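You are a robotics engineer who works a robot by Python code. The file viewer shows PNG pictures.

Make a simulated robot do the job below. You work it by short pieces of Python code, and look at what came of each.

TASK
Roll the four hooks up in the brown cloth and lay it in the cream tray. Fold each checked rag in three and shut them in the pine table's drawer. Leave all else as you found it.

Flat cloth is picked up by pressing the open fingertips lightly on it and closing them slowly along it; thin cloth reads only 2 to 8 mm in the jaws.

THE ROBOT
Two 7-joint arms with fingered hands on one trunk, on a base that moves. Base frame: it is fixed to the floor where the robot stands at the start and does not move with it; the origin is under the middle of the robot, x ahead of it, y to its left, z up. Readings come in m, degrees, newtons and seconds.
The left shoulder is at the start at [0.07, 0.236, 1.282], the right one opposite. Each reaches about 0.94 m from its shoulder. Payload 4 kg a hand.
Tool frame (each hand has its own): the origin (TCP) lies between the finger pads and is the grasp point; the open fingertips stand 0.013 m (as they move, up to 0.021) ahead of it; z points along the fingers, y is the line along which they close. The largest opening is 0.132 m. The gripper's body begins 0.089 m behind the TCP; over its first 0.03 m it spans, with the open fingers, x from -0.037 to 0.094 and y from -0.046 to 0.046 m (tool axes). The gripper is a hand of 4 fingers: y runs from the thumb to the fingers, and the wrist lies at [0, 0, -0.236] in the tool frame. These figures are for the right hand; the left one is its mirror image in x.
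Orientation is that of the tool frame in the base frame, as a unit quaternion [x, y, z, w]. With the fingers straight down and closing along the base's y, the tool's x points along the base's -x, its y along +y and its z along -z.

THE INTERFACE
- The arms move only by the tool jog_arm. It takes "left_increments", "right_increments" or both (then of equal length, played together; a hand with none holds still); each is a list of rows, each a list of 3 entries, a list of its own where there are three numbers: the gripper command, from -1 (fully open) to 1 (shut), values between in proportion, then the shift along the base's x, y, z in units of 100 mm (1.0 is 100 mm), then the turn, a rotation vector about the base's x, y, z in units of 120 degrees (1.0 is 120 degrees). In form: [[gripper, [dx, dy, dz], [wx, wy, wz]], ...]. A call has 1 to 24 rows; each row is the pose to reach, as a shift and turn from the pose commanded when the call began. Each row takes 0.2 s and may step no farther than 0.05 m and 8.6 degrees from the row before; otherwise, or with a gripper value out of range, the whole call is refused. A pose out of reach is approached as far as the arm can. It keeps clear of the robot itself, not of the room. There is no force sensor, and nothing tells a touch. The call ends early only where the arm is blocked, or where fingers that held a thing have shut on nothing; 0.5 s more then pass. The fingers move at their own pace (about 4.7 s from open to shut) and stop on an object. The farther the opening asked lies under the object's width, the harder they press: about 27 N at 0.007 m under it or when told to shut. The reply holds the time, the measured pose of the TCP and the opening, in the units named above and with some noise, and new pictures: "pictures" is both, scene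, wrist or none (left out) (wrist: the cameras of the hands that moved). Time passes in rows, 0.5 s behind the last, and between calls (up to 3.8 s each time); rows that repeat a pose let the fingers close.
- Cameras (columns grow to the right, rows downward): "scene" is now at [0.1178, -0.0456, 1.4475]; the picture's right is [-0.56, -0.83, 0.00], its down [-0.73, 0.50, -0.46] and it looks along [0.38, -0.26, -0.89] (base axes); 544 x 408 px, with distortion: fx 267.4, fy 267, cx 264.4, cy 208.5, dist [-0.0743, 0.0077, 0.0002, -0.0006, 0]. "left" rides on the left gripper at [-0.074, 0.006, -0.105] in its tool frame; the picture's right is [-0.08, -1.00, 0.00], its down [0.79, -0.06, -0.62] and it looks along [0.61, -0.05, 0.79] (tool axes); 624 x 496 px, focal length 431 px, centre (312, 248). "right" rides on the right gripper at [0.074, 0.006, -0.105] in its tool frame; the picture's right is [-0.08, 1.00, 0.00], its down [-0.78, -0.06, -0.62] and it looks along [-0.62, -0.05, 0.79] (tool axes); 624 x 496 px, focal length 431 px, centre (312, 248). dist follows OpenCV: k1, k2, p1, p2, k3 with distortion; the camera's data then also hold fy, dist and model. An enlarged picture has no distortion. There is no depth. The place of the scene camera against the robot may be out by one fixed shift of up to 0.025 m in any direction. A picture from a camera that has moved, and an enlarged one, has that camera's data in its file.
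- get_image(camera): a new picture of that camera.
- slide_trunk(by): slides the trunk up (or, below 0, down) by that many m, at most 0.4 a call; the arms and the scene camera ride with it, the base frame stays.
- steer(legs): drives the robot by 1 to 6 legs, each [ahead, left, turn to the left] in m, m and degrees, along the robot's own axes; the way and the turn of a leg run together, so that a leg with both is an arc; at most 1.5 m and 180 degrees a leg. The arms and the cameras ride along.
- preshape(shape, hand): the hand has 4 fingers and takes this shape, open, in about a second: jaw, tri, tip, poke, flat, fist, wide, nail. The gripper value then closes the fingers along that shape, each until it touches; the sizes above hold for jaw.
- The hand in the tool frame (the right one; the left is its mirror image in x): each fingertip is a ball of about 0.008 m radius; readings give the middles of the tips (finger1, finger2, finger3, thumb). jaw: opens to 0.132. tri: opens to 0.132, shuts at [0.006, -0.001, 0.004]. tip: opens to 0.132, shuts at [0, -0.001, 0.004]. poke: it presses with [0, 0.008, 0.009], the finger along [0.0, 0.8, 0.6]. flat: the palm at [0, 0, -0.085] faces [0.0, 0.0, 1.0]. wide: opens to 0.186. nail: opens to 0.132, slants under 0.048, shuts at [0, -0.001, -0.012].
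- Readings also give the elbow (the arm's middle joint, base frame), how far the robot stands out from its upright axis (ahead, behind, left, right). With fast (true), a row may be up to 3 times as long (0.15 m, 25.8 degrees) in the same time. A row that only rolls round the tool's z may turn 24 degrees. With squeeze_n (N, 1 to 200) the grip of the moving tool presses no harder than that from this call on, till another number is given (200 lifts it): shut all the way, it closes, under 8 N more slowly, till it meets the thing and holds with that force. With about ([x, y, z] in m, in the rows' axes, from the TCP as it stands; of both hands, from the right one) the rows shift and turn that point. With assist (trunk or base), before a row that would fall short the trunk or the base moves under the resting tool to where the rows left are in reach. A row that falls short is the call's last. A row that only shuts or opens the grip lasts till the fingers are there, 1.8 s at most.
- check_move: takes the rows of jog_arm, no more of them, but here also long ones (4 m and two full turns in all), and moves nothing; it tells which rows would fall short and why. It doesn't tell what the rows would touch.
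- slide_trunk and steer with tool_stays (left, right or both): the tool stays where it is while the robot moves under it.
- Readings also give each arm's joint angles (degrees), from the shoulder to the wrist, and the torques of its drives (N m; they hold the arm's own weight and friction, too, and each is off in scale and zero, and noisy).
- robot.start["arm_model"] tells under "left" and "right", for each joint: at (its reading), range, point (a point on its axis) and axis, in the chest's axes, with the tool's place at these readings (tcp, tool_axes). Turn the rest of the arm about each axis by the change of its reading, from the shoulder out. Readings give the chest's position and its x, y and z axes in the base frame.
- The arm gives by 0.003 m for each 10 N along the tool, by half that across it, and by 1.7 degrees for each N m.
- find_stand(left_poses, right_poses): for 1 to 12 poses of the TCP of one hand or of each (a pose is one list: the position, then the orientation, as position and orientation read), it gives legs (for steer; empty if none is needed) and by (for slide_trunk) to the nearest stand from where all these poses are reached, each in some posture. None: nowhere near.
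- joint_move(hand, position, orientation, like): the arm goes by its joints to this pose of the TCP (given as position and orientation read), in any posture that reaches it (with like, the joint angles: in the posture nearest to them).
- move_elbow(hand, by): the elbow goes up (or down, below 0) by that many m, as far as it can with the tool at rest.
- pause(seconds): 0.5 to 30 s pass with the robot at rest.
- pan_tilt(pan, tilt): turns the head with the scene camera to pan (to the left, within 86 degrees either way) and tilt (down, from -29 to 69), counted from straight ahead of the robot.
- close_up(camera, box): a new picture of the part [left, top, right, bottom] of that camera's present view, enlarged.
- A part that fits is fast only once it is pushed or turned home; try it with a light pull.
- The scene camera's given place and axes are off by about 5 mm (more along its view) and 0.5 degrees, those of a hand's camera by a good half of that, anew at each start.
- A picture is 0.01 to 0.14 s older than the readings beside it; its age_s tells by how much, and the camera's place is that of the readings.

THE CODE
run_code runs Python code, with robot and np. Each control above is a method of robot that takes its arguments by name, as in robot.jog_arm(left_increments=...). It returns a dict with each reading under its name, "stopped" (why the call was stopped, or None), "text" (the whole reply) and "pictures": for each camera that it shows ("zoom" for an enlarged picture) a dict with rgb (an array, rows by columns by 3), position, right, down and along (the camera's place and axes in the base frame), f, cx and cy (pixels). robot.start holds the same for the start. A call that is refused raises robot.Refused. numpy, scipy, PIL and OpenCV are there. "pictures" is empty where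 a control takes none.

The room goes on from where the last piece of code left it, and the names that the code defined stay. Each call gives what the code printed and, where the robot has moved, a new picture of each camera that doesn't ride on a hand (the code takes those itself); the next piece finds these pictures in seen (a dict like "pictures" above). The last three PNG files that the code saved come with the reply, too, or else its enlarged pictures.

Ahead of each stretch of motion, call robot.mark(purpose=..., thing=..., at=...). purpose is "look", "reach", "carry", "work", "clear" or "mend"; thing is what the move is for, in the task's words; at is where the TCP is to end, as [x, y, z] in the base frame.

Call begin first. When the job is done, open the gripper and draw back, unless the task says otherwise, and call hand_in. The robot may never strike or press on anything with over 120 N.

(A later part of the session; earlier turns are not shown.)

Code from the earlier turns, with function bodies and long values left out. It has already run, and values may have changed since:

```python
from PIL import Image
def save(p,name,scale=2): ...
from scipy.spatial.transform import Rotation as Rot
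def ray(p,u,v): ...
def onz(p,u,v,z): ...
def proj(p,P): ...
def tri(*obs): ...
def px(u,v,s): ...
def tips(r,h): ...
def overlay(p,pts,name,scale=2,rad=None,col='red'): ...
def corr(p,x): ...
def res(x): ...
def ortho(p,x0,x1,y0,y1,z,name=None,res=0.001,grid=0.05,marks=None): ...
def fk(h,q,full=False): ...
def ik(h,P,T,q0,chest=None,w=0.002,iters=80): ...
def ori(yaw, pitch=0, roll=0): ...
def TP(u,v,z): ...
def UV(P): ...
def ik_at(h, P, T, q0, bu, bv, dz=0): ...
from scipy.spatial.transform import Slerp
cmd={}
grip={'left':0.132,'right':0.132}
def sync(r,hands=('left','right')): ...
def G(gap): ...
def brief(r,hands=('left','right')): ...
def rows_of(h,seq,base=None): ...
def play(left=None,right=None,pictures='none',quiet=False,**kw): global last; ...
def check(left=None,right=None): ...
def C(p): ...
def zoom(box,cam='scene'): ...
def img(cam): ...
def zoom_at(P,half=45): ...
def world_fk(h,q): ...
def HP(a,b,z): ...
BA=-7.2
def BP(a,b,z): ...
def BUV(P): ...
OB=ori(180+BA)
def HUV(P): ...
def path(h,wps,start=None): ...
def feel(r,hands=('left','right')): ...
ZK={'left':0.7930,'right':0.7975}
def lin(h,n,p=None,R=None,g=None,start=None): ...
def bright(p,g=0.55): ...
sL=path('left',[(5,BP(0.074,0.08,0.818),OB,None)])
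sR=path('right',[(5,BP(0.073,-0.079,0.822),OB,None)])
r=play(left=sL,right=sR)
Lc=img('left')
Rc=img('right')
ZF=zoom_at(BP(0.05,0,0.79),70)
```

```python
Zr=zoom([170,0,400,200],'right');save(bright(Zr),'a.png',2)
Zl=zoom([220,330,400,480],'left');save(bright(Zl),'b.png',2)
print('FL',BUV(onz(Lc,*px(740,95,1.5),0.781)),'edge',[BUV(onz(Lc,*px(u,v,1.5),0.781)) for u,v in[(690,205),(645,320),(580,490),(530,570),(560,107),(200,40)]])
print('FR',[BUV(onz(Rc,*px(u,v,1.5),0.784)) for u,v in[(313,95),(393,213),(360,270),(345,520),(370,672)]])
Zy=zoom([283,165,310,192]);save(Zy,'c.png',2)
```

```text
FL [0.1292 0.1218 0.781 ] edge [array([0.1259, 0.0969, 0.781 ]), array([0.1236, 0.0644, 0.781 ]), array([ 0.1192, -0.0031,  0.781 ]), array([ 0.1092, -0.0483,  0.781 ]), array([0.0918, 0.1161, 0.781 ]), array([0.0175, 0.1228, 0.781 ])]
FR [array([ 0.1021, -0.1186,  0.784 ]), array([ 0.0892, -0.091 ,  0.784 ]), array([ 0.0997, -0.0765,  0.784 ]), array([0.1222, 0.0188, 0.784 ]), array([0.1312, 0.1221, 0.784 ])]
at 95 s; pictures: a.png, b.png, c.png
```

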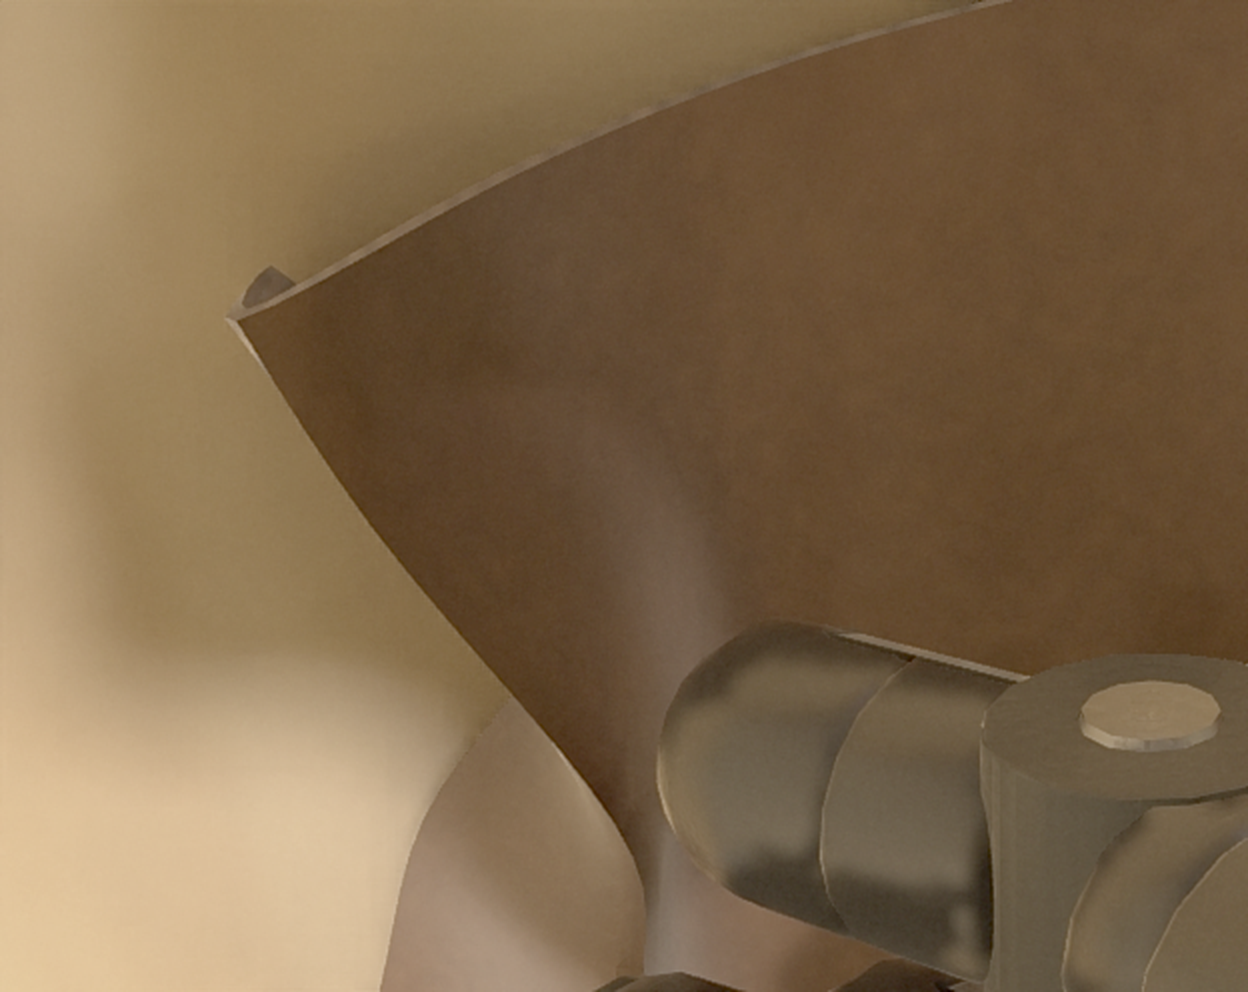

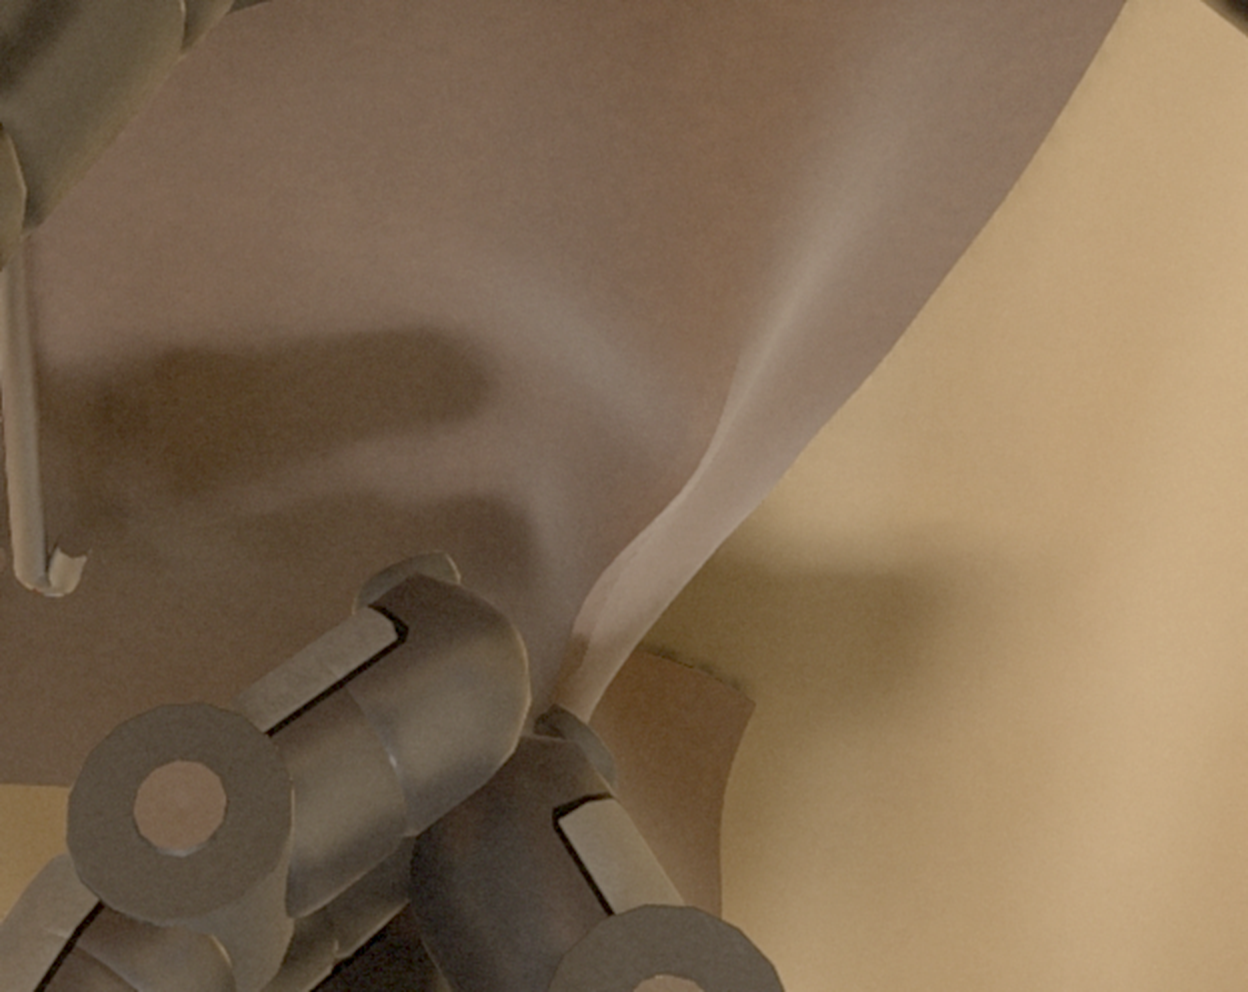

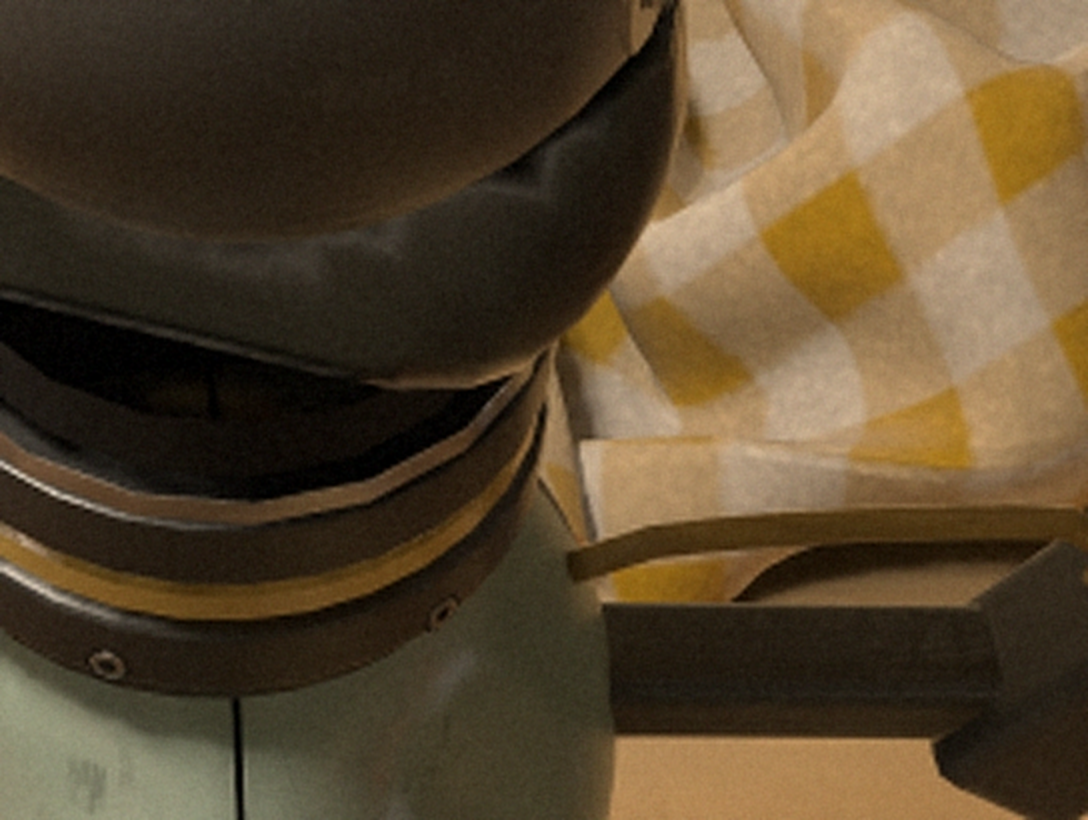

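```python
robot.mark(purpose='mend',thing='the far edge of the brown cloth',at=list(BP(0.086,-0.1,0.7965)))
sL=path('left',[(8,BP(0.086,0.102,0.806),OB,0.050),(3,BP(0.086,0.102,ZK['left']-0.0012),OB,0.050)])
sR=path('right',[(8,BP(0.087,-0.099,0.814),OB,0.050),(3,BP(0.087,-0.099,ZK['right']-0.0012),OB,0.050)])
r=play(left=sL,right=sR);feel(r)
def look(g=.7,P=None,half=70):
    global Lc,Rc,ZF
    Lc=img('left');Rc=img('right')
    im=np.concatenate([bright(Lc,g)['rgb'],bright(Rc,g)['rgb']],1);Image.fromarray(im).resize((1872,744),Image.LANCZOS).save('a.png')
    if P is not None: ZF=zoom_at(P,half);save(ZF,'c.png',2.5)
look()
```

```text
NOTE ["left joints allow a turn about the tool's z of: [160.0, -210.0]", "right joints allow a turn about the tool's z of: [210.0, -160.0]"]
l uvz [0.6691 0.138  0.7924] err [-0.4 -0.3  0.6] gap 0.05 q [84, 17, -113, 77, -64, 0, -31]
r uvz [ 0.6652 -0.0625  0.7978] err [0.3 0.2 1.5] gap 0.0485 q [83, 17, -111, 78, -66, -2, -26]
l tq [19.89, 0.2, 7.23, 0.03, -0.25, -0.07, -0.16] tips [[33.2, 4.7], [32.9, 4.3], [32.9, 5.1], [-34.2, 3.2]]
r tq [23.05, -0.21, 7.6, -0.47, -0.05, 0.15, -0.02] tips [[32.0, 5.3], [33.9, 5.1], [32.0, 5.4], [-34.1, 4.5]]
at 98 s; pictures: scene, a.png
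```

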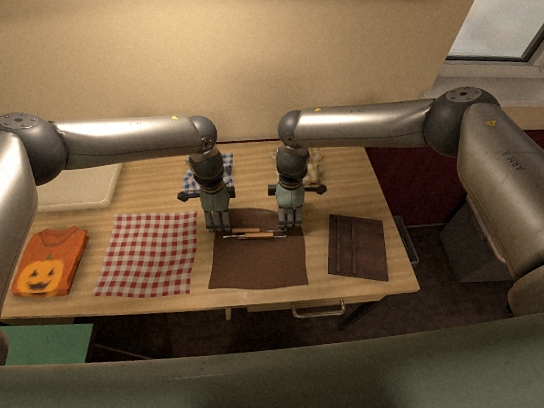

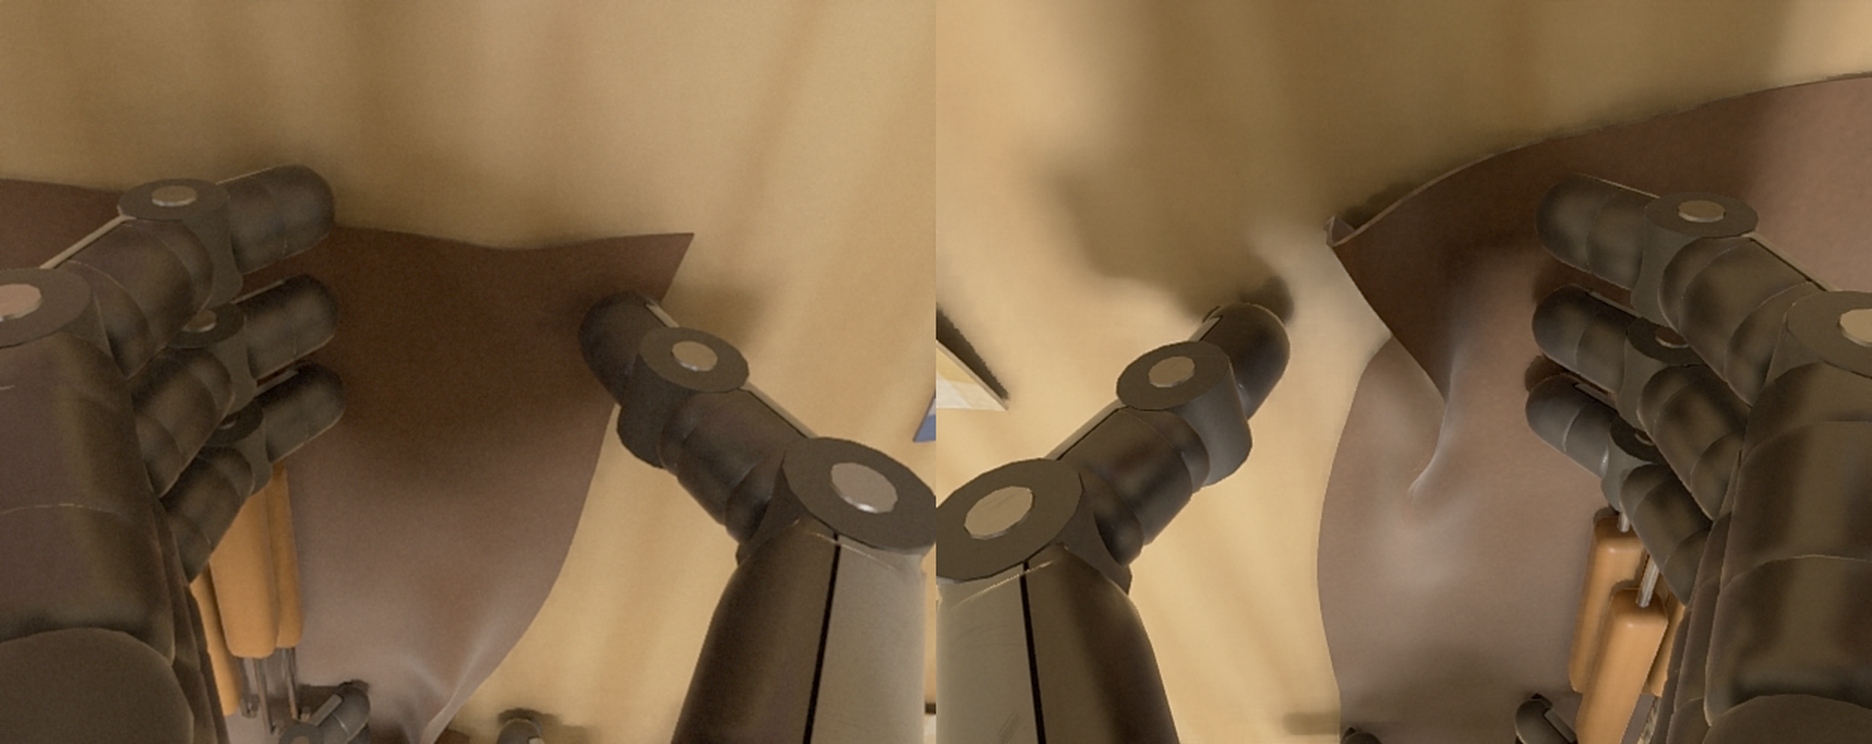

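```python
sL=lin('left',7,BP(0.0755,0.102,ZK['left']-0.0016),None,0.025);sR=lin('right',7,BP(0.0755,-0.099,ZK['right']-0.0012),None,0.025)
r=play(left=sL,right=sR);feel(r);look()
```

```text
NOTE ["left joints allow a turn about the tool's z of: [160.0, -210.0]", "right joints allow a turn about the tool's z of: [200.0, -160.0]", 'stopped in row 7 (right hand): the held thing left the tool; the commanded pose is now the measured one']
l uvz [0.66   0.1394 0.7931] err [1.  0.7 1.7] gap 0.0245 q [84, 18, -113, 79, -64, -2, -30]
r uvz [ 0.6538 -0.0622  0.7978] err [0.4 0.1 1.5] gap 0.0245 q [83, 18, -111, 81, -66, -3, -25]
STOPPED stopped in row 7 (right hand): the held thing left the tool; the commanded pose is now the measured one
l tq [20.07, 1.08, 7.34, 0.77, -0.29, -0.1, -0.11] tips [[21.1, 5.8], [21.6, 6.1], [20.6, 5.5], [-22.0, 3.5]]
r tq [23.68, -0.01, 7.76, 0.05, -0.12, 0.18, 0.02] tips [[21.7, 6.0], [21.0, 6.2], [20.9, 4.9], [-23.0, 4.3]]
at 101 s; pictures: scene, a.png
```

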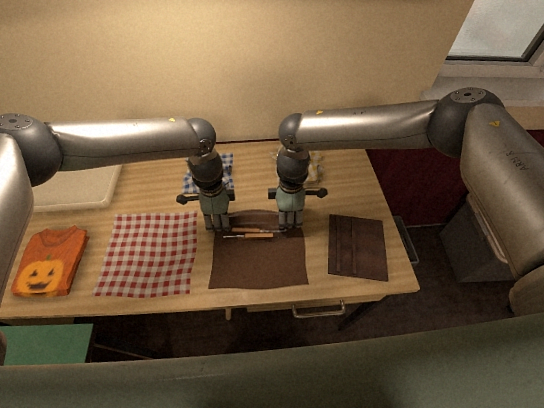

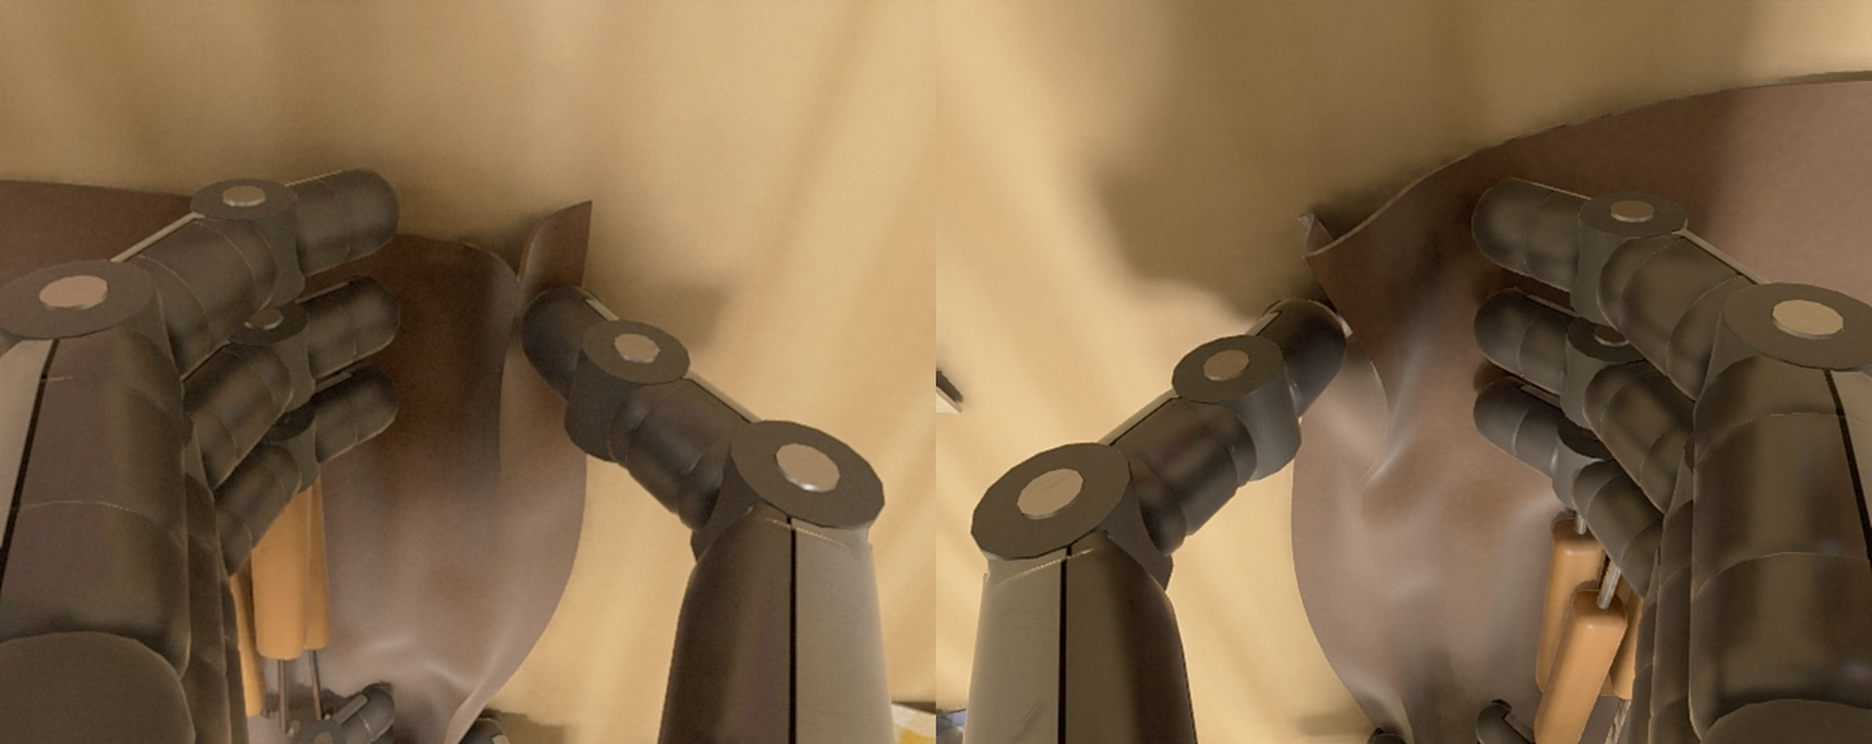

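```python
sL=lin('left',7,BP(0.0655,0.103,ZK['left']-0.0016),OB,0.0);sR=lin('right',7,BP(0.0655,-0.099,ZK['right']-0.002),OB,0.0)
sL+=[sL[-1]];sR+=[sR[-1]]
r=play(left=sL,right=sR,squeeze_n=10);feel(r);look()
```

```text
NOTE ["left joints allow a turn about the tool's z of: [160.0, -210.0]", "right joints allow a turn about the tool's z of: [200.0, -160.0]"]
l uvz [0.6488 0.1401 0.7914] err [-0.2  0.3  0. ] gap 0.0085 q [84, 20, -113, 82, -64, -3, -29]
r uvz [ 0.6434 -0.0623  0.7957] err [-0.1 -0.2  0.2] gap 0.0097 q [83, 19, -111, 83, -66, -4, -23]
l tq [18.97, 0.93, 7.13, 0.96, -0.42, 0.06, -0.11] tips [[8.5, 2.7], [11.3, 4.4], [9.4, 3.1], [-7.4, 0.5]]
r tq [22.61, -0.13, 7.46, -0.62, -0.16, 0.08, -0.01] tips [[9.5, 3.3], [9.7, 2.9], [8.8, 3.6], [-7.6, -0.3]]
at 103 s; pictures: scene, a.png
```

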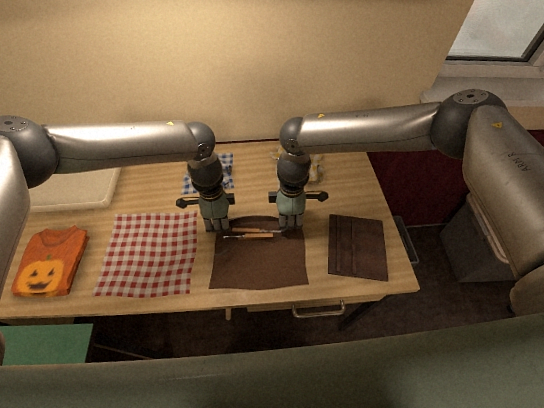

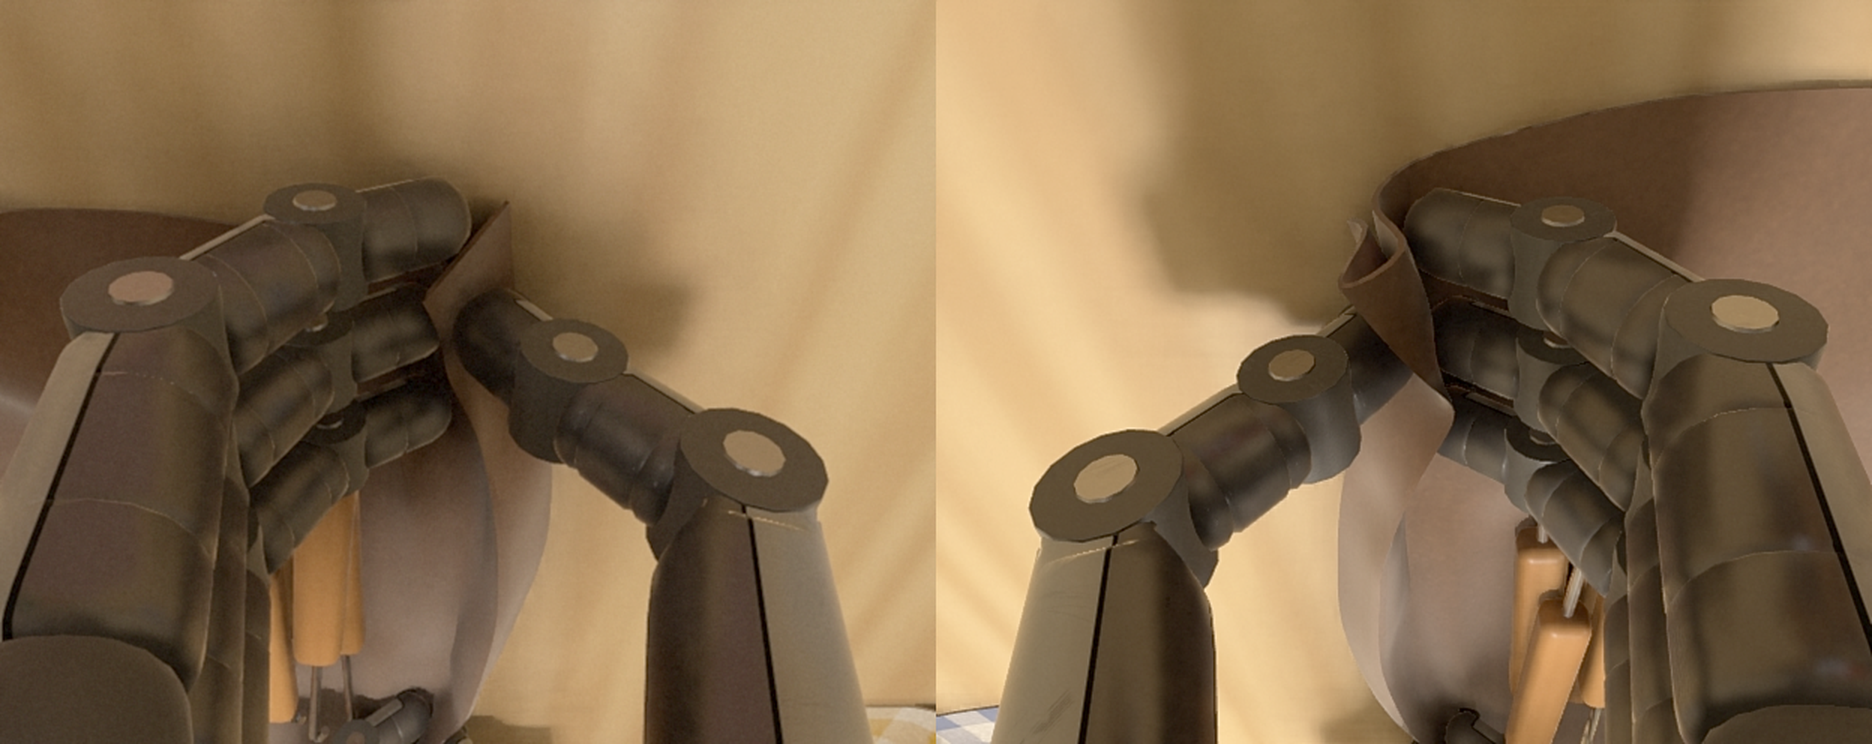

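```python
robot.mark(purpose='work',thing='the brown cloth, flap over the hooks',at=list(BP(0.04,-0.102,0.826)))
OB15=ori(180+BA,15)
sL=path('left',[(5,BP(0.054,0.105,ZK['left']+0.018),OB15,None)]);sR=path('right',[(5,BP(0.054,-0.101,ZK['right']+0.018),OB15,None)])
r=play(left=sL,right=sR);feel(r);look(P=BP(0.05,0,0.79))
```

```text
NOTE ["left joints allow a turn about the tool's z of: [170.0, -200.0]", "right joints allow a turn about the tool's z of: [190.0, -170.0]"]
l uvz [0.6377 0.1421 0.8103] err [ 0.  -0.1 -0.7] gap 0.0057 q [85, 26, -114, 101, -60, -24, -19]
r uvz [ 0.6319 -0.0637  0.8147] err [ 0.1  0.  -0.8] gap 0.0037 q [84, 24, -112, 101, -63, -25, -13]
l tq [18.12, 0.66, 8.12, 1.12, -0.01, -0.33, -0.15] tips [[5.7, 2.8], [11.2, 4.8], [6.6, 3.6], [-6.6, 1.3]]
r tq [22.06, 0.06, 8.94, 0.01, 0.08, -0.2, -0.06] tips [[6.5, 3.4], [11.0, 5.4], [5.3, 4.3], [-6.5, 0.8]]
at 105 s; pictures: scene, a.png, c.png
```

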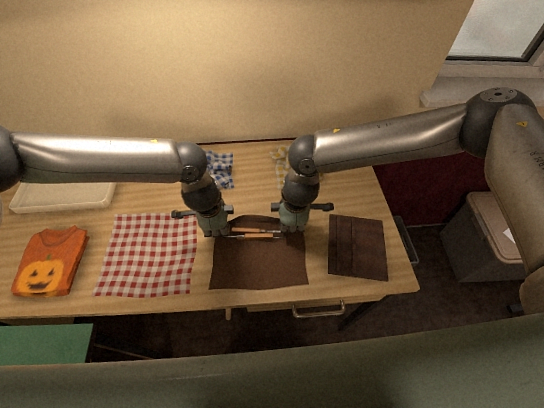

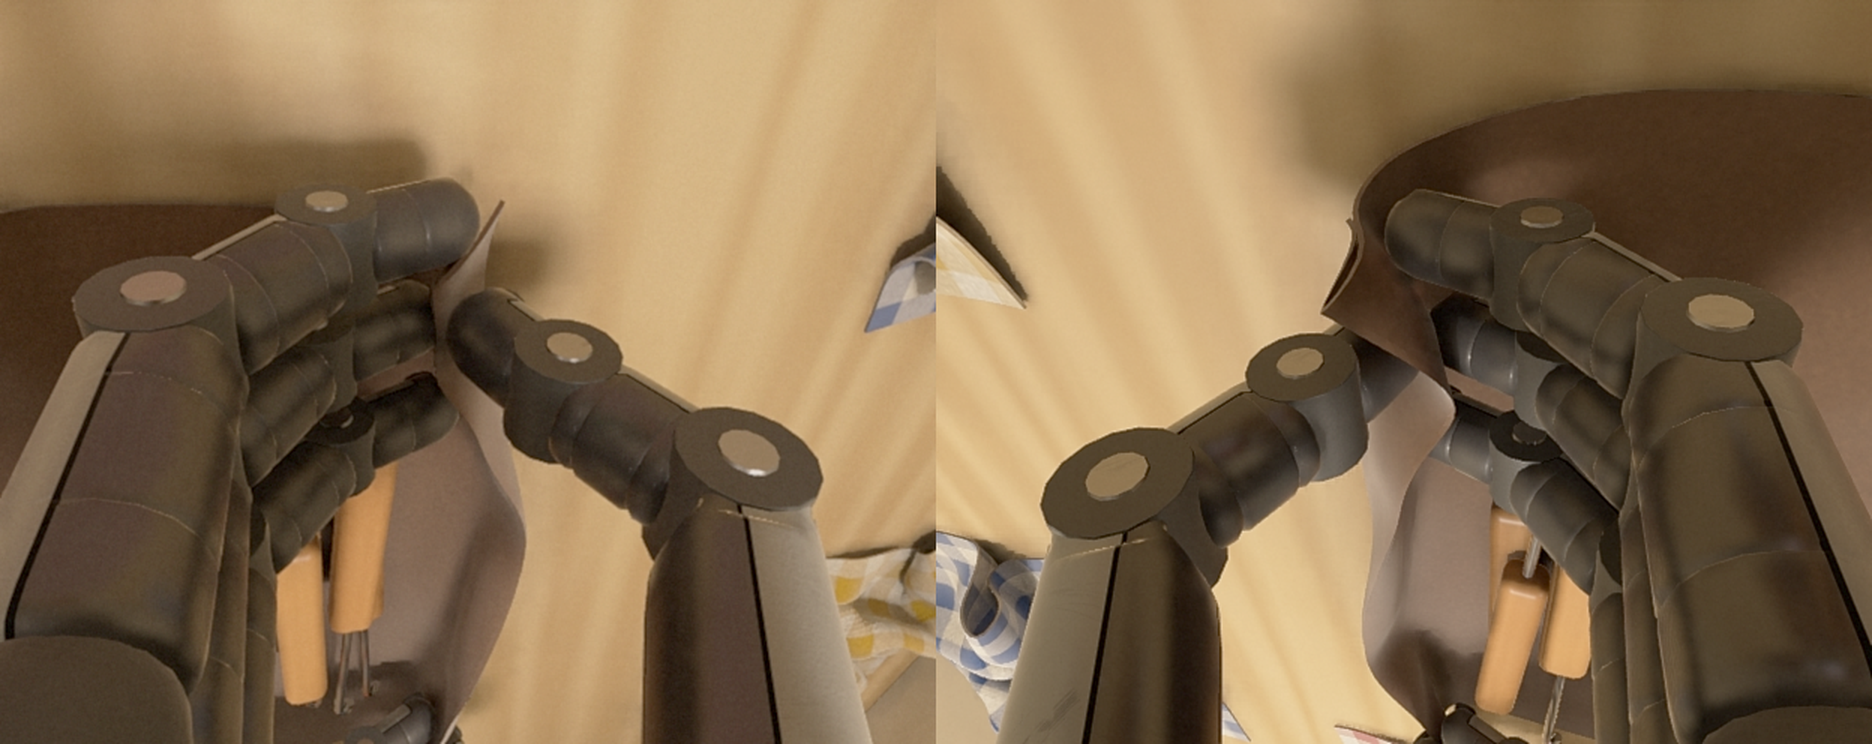

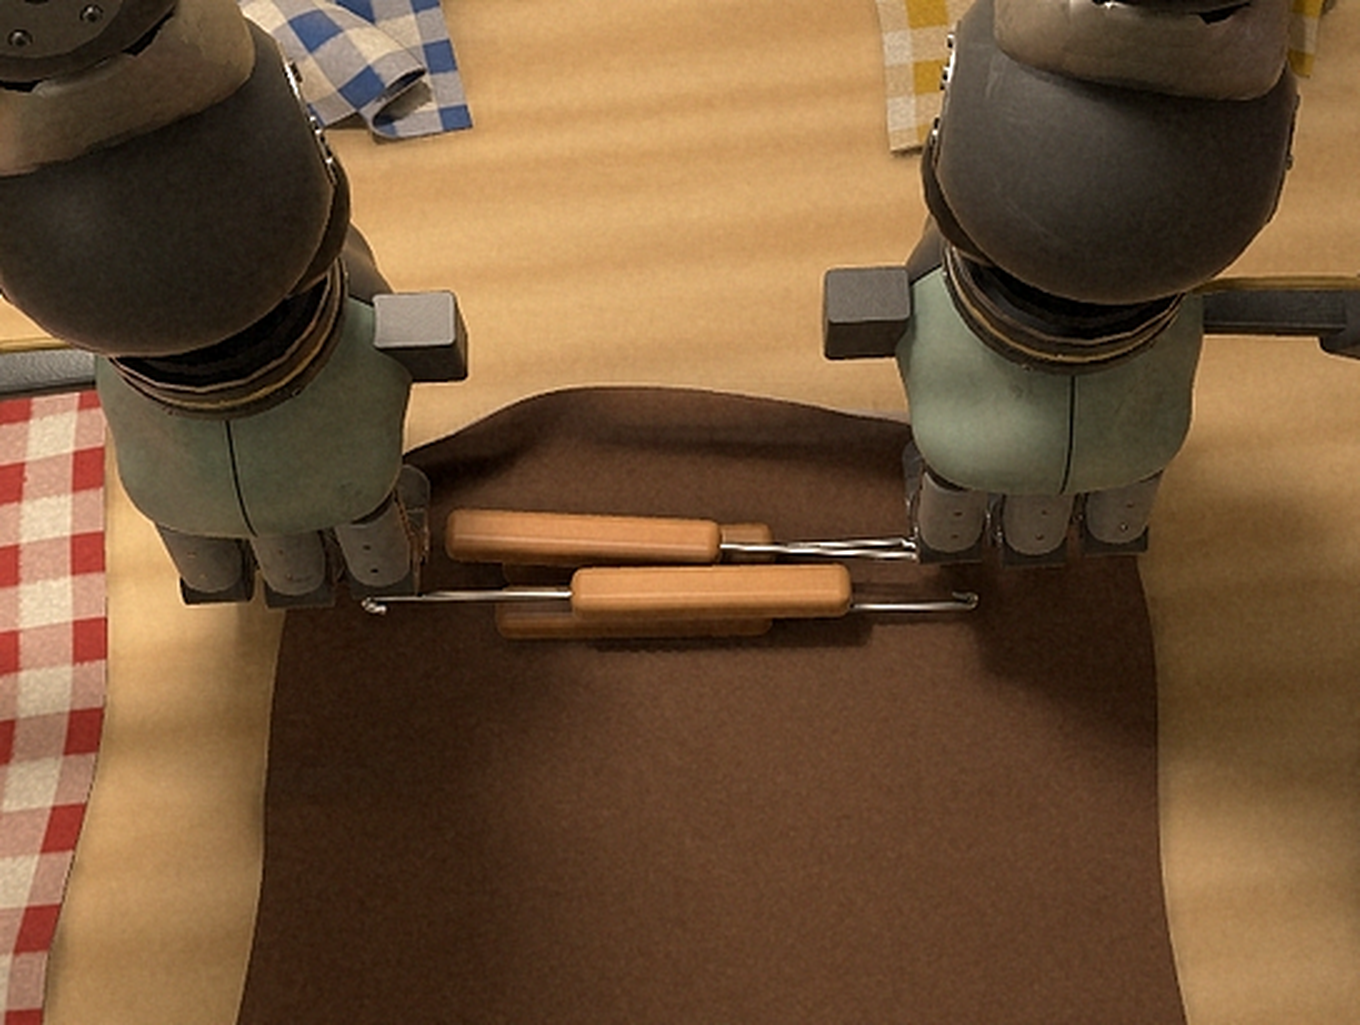

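```python
OB35=ori(180+BA,35)
sL=path('left',[(6,BP(0.038,0.110,ZK['left']+0.036),OB35,None)]);sR=path('right',[(6,BP(0.038,-0.106,ZK['right']+0.036),OB35,None)])
r=play(left=sL,right=sR);feel(r);look(P=BP(0.05,0,0.79))
```

```text
NOTE ["left joints allow a turn about the tool's z of: [180.0, -360.0]", "right joints allow a turn about the tool's z of: [360.0, -190.0]"]
l uvz [0.6223 0.1476 0.829 ] err [ 0.5 -0.  -0. ] gap 0.0 q [84, 28, -120, 116, -57, -54, -10]
r uvz [ 0.6153 -0.0681  0.8324] err [-0.4  0.3 -1.1] gap 0.0 q [82, 25, -117, 116, -63, -54, -1]
l tq [16.32, 0.79, 7.09, 1.91, -0.47, -0.86, -0.11] tips [[2.3, 2.7], [10.8, 5.7], [4.8, 3.8], [-6.1, 2.2]]
r tq [19.64, 0.61, 7.28, 0.72, -0.26, -0.57, -0.01] tips [[4.1, 3.3], [10.3, 5.8], [4.2, 3.3], [-5.7, 2.4]]
at 107 s; pictures: scene, a.png, c.png
```

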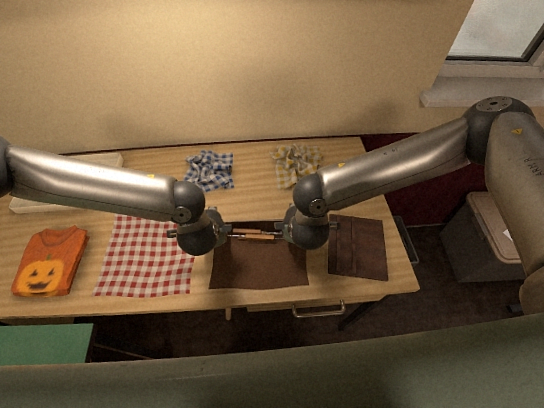

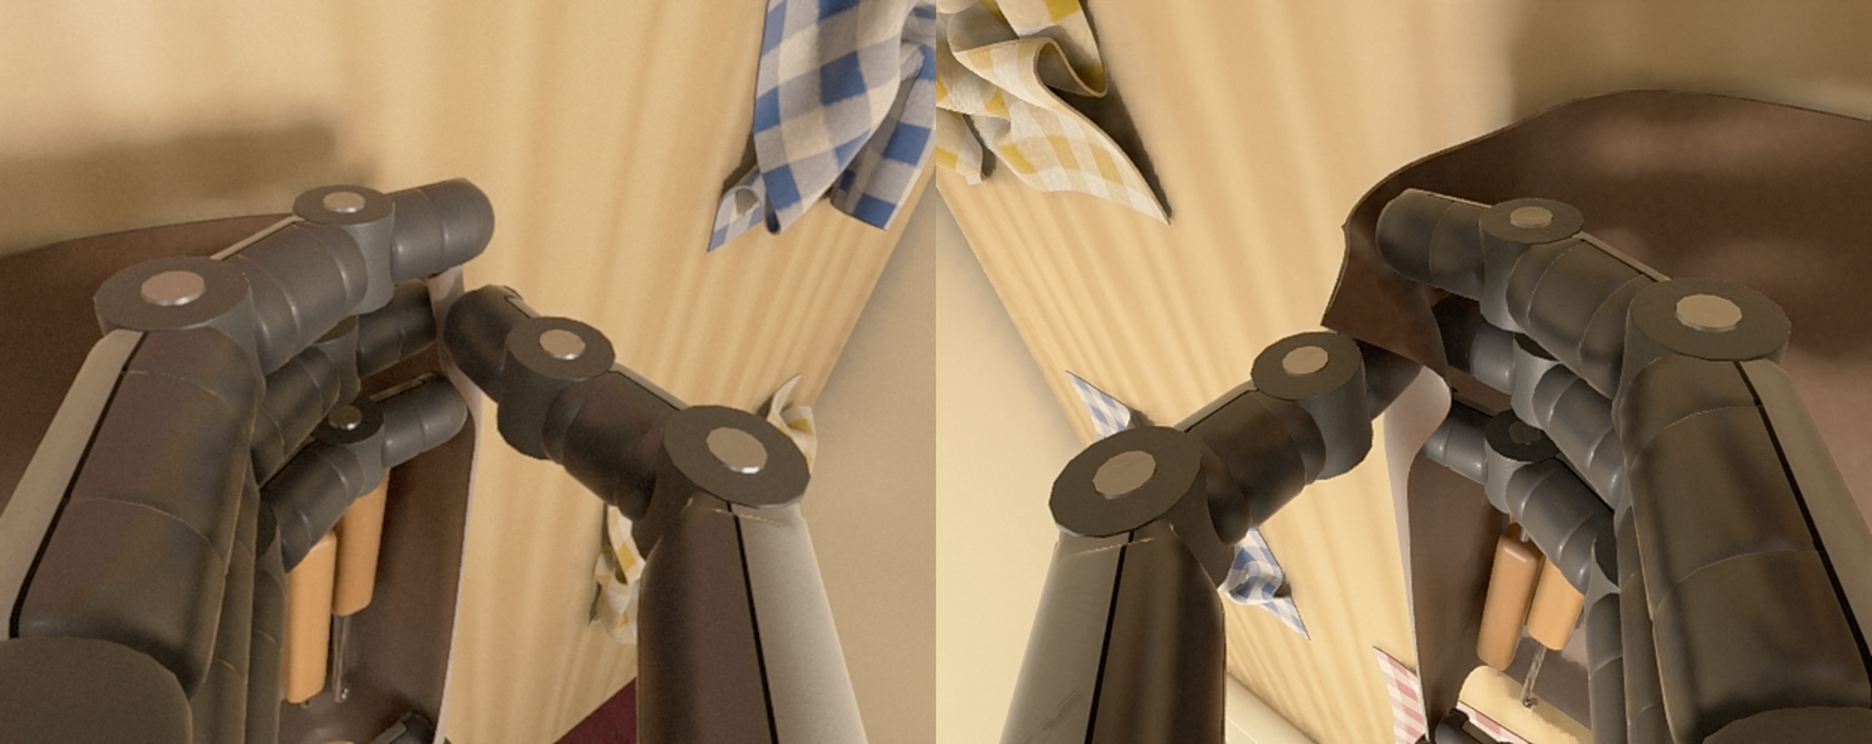

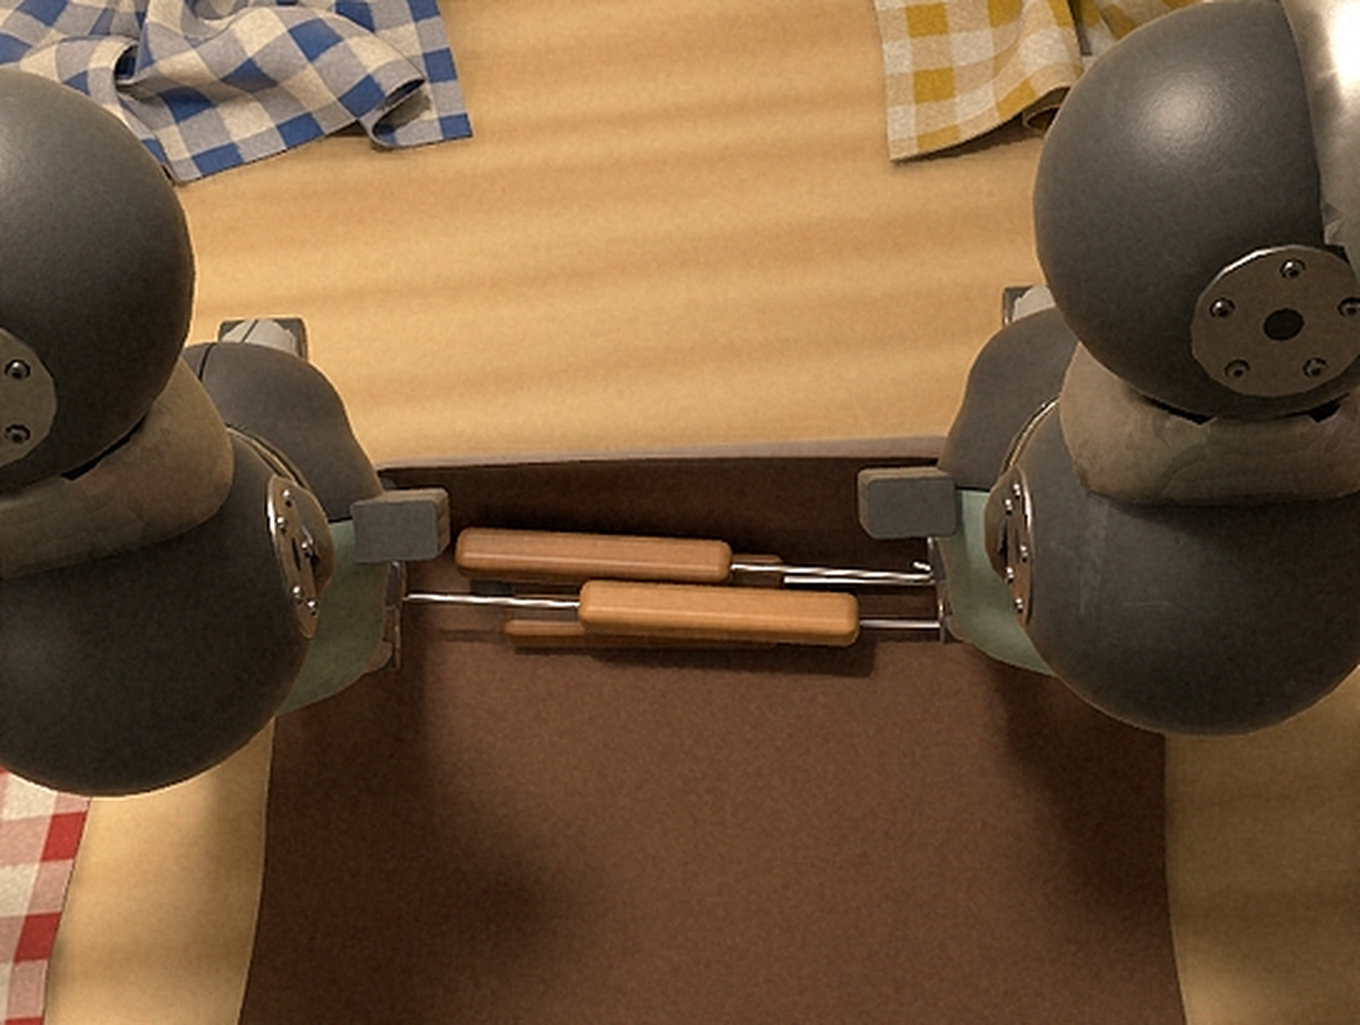

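```python
def plane_of(p,uv1,uv2):
    o,d1=ray(p,*uv1);_,d2=ray(p,*uv2);n=np.cross(d1,d2);return o,n/np.linalg.norm(n)
def hit(p,uv,pl):
    o,d=ray(p,*uv);return o+d*((pl[0]-o)@pl[1])/(d@pl[1])
cF=C(ZF)
plS=plane_of(cF,px(420,466,2.5),px(900,455,2.5))
for uv in[(472,480),(462,580),(450,680)]: print('L',BUV(hit(Lc,px(*uv,1.5),plS)))
for uv in[(475,480),(476,580),(487,700)]: print('R',BUV(hit(Rc,px(*uv,1.5),plS)))
for k,(u,v,z) in dict(b4=(460,548,.804),f4=(732,566,.804),f3=(582,605,.804),b3=(856,619,.804),f2=(785,579,.79),f1=(858,624,.79)).items(): print(k,BUV(onz(cF,*px(u,v,2.5),z)))
save(bright(zoom([200,130,400,330],'left')),'a.png',2);save(bright(zoom([220,130,420,330],'right')),'b.png',2)
```

```text
L [0.0528 0.0541 0.8195]
L [0.0477 0.0209 0.8263]
L [ 0.0432 -0.0235  0.8315]
R [ 0.0484 -0.0471  0.8218]
R [ 0.0401 -0.0252  0.8366]
R [0.0416 0.0472 0.8377]
b4 [0.0339 0.0647 0.804 ]
f4 [ 0.0233 -0.0155  0.804 ]
f3 [0.0128 0.0288 0.804 ]
b3 [ 0.0038 -0.0507  0.804 ]
f2 [ 0.0257 -0.0312  0.79  ]
f1 [ 0.0094 -0.052   0.79  ]
at 107 s; pictures: a.png, b.png
```

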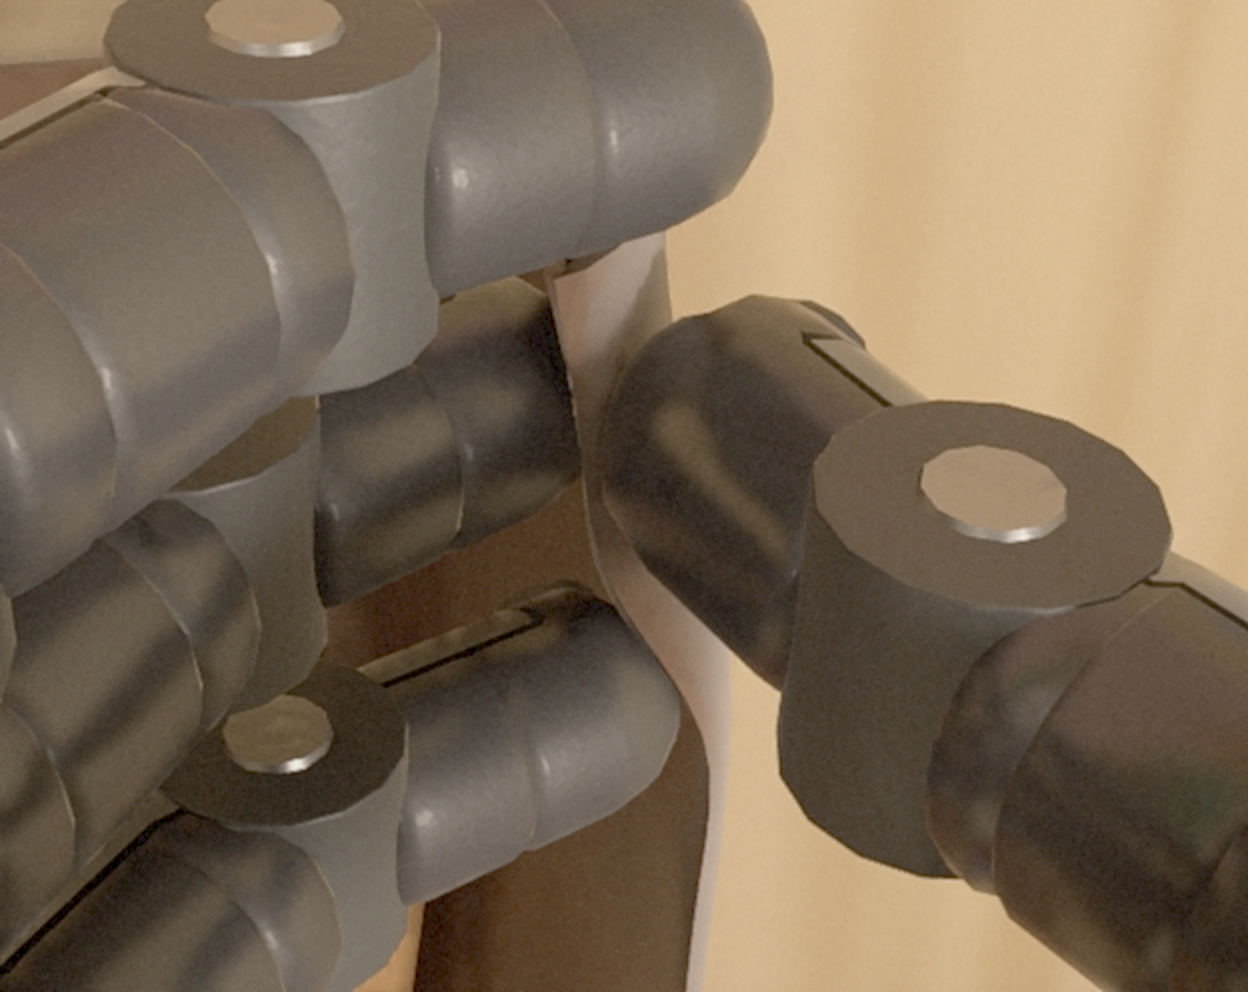

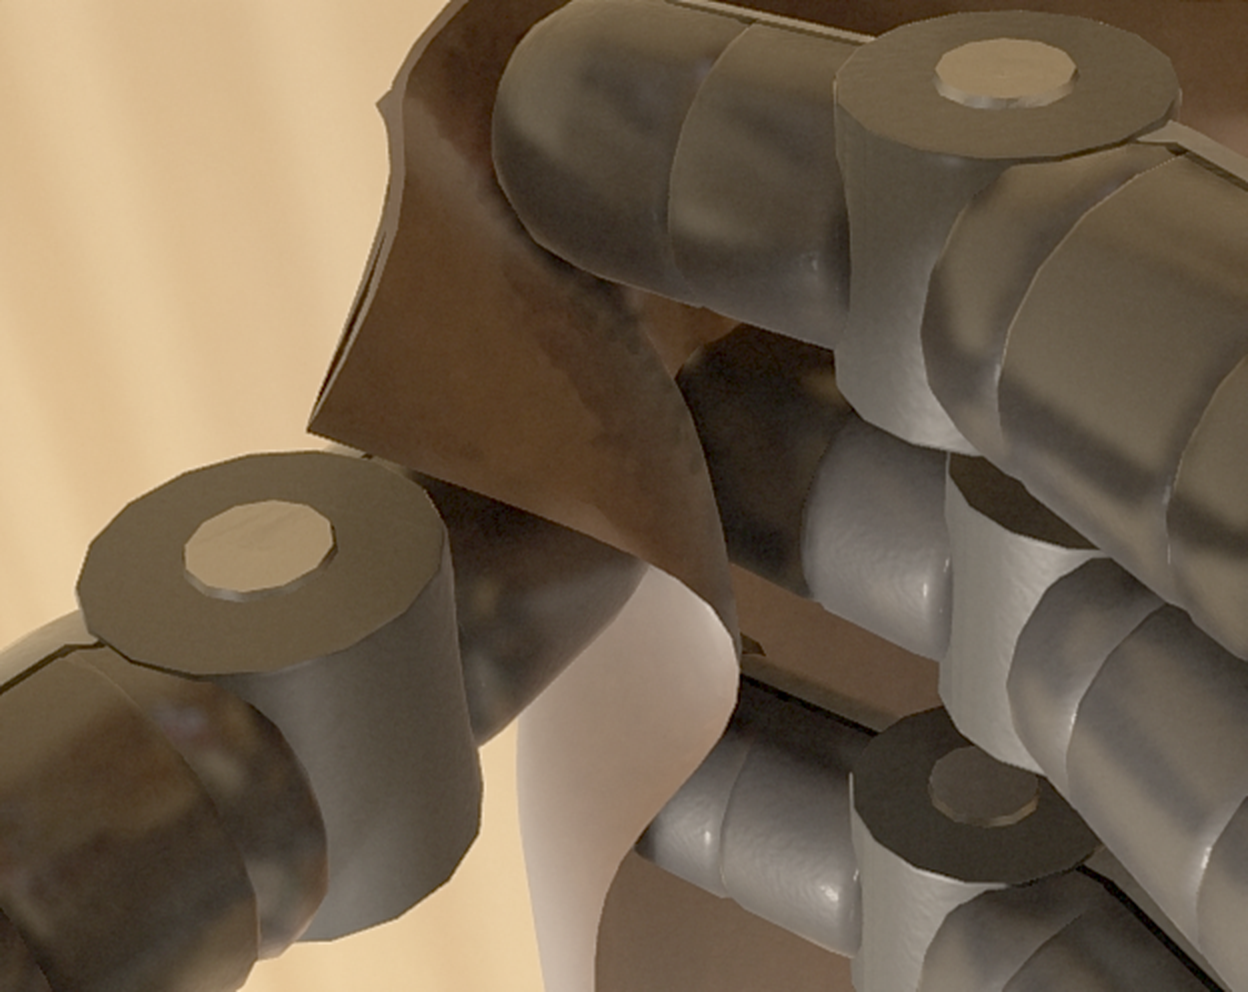

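```python
sL=path('left',[(4,BP(0.019,0.107,ZK['left']+0.039),OB35,None),(4,BP(-0.002,0.106,ZK['left']+0.038),OB35,None)])
sR=path('right',[(4,BP(0.020,-0.105,ZK['right']+0.039),OB35,None),(4,BP(0.0,-0.105,ZK['right']+0.038),OB35,None)])
r=play(left=sL,right=sR);feel(r);look(P=BP(0.0,0,0.79))
```

```text
NOTE ["left joints allow a turn about the tool's z of: [190.0, -360.0]", "right joints allow a turn about the tool's z of: [170.0, -200.0]"]
l uvz [0.582  0.1449 0.8303] err [ 0.4  0.1 -0.7] gap 0.0 q [82, 26, -119, 121, -67, -58, 2]
r uvz [ 0.5775 -0.0666  0.8351] err [-0.4 -0.3 -0.4] gap 0.0 q [81, 22, -117, 120, -73, -57, 12]
l tq [15.48, 0.43, 7.19, 2.81, -0.39, -0.84, -0.09] tips [[2.3, 2.7], [11.4, 7.4], [4.1, 3.4], [-6.1, 2.2]]
r tq [18.85, -0.04, 7.63, 1.17, -0.22, -0.75, 0.02] tips [[2.9, 3.0], [10.3, 5.8], [4.2, 3.3], [-5.7, 2.4]]
at 109 s; pictures: scene, a.png, c.png
```

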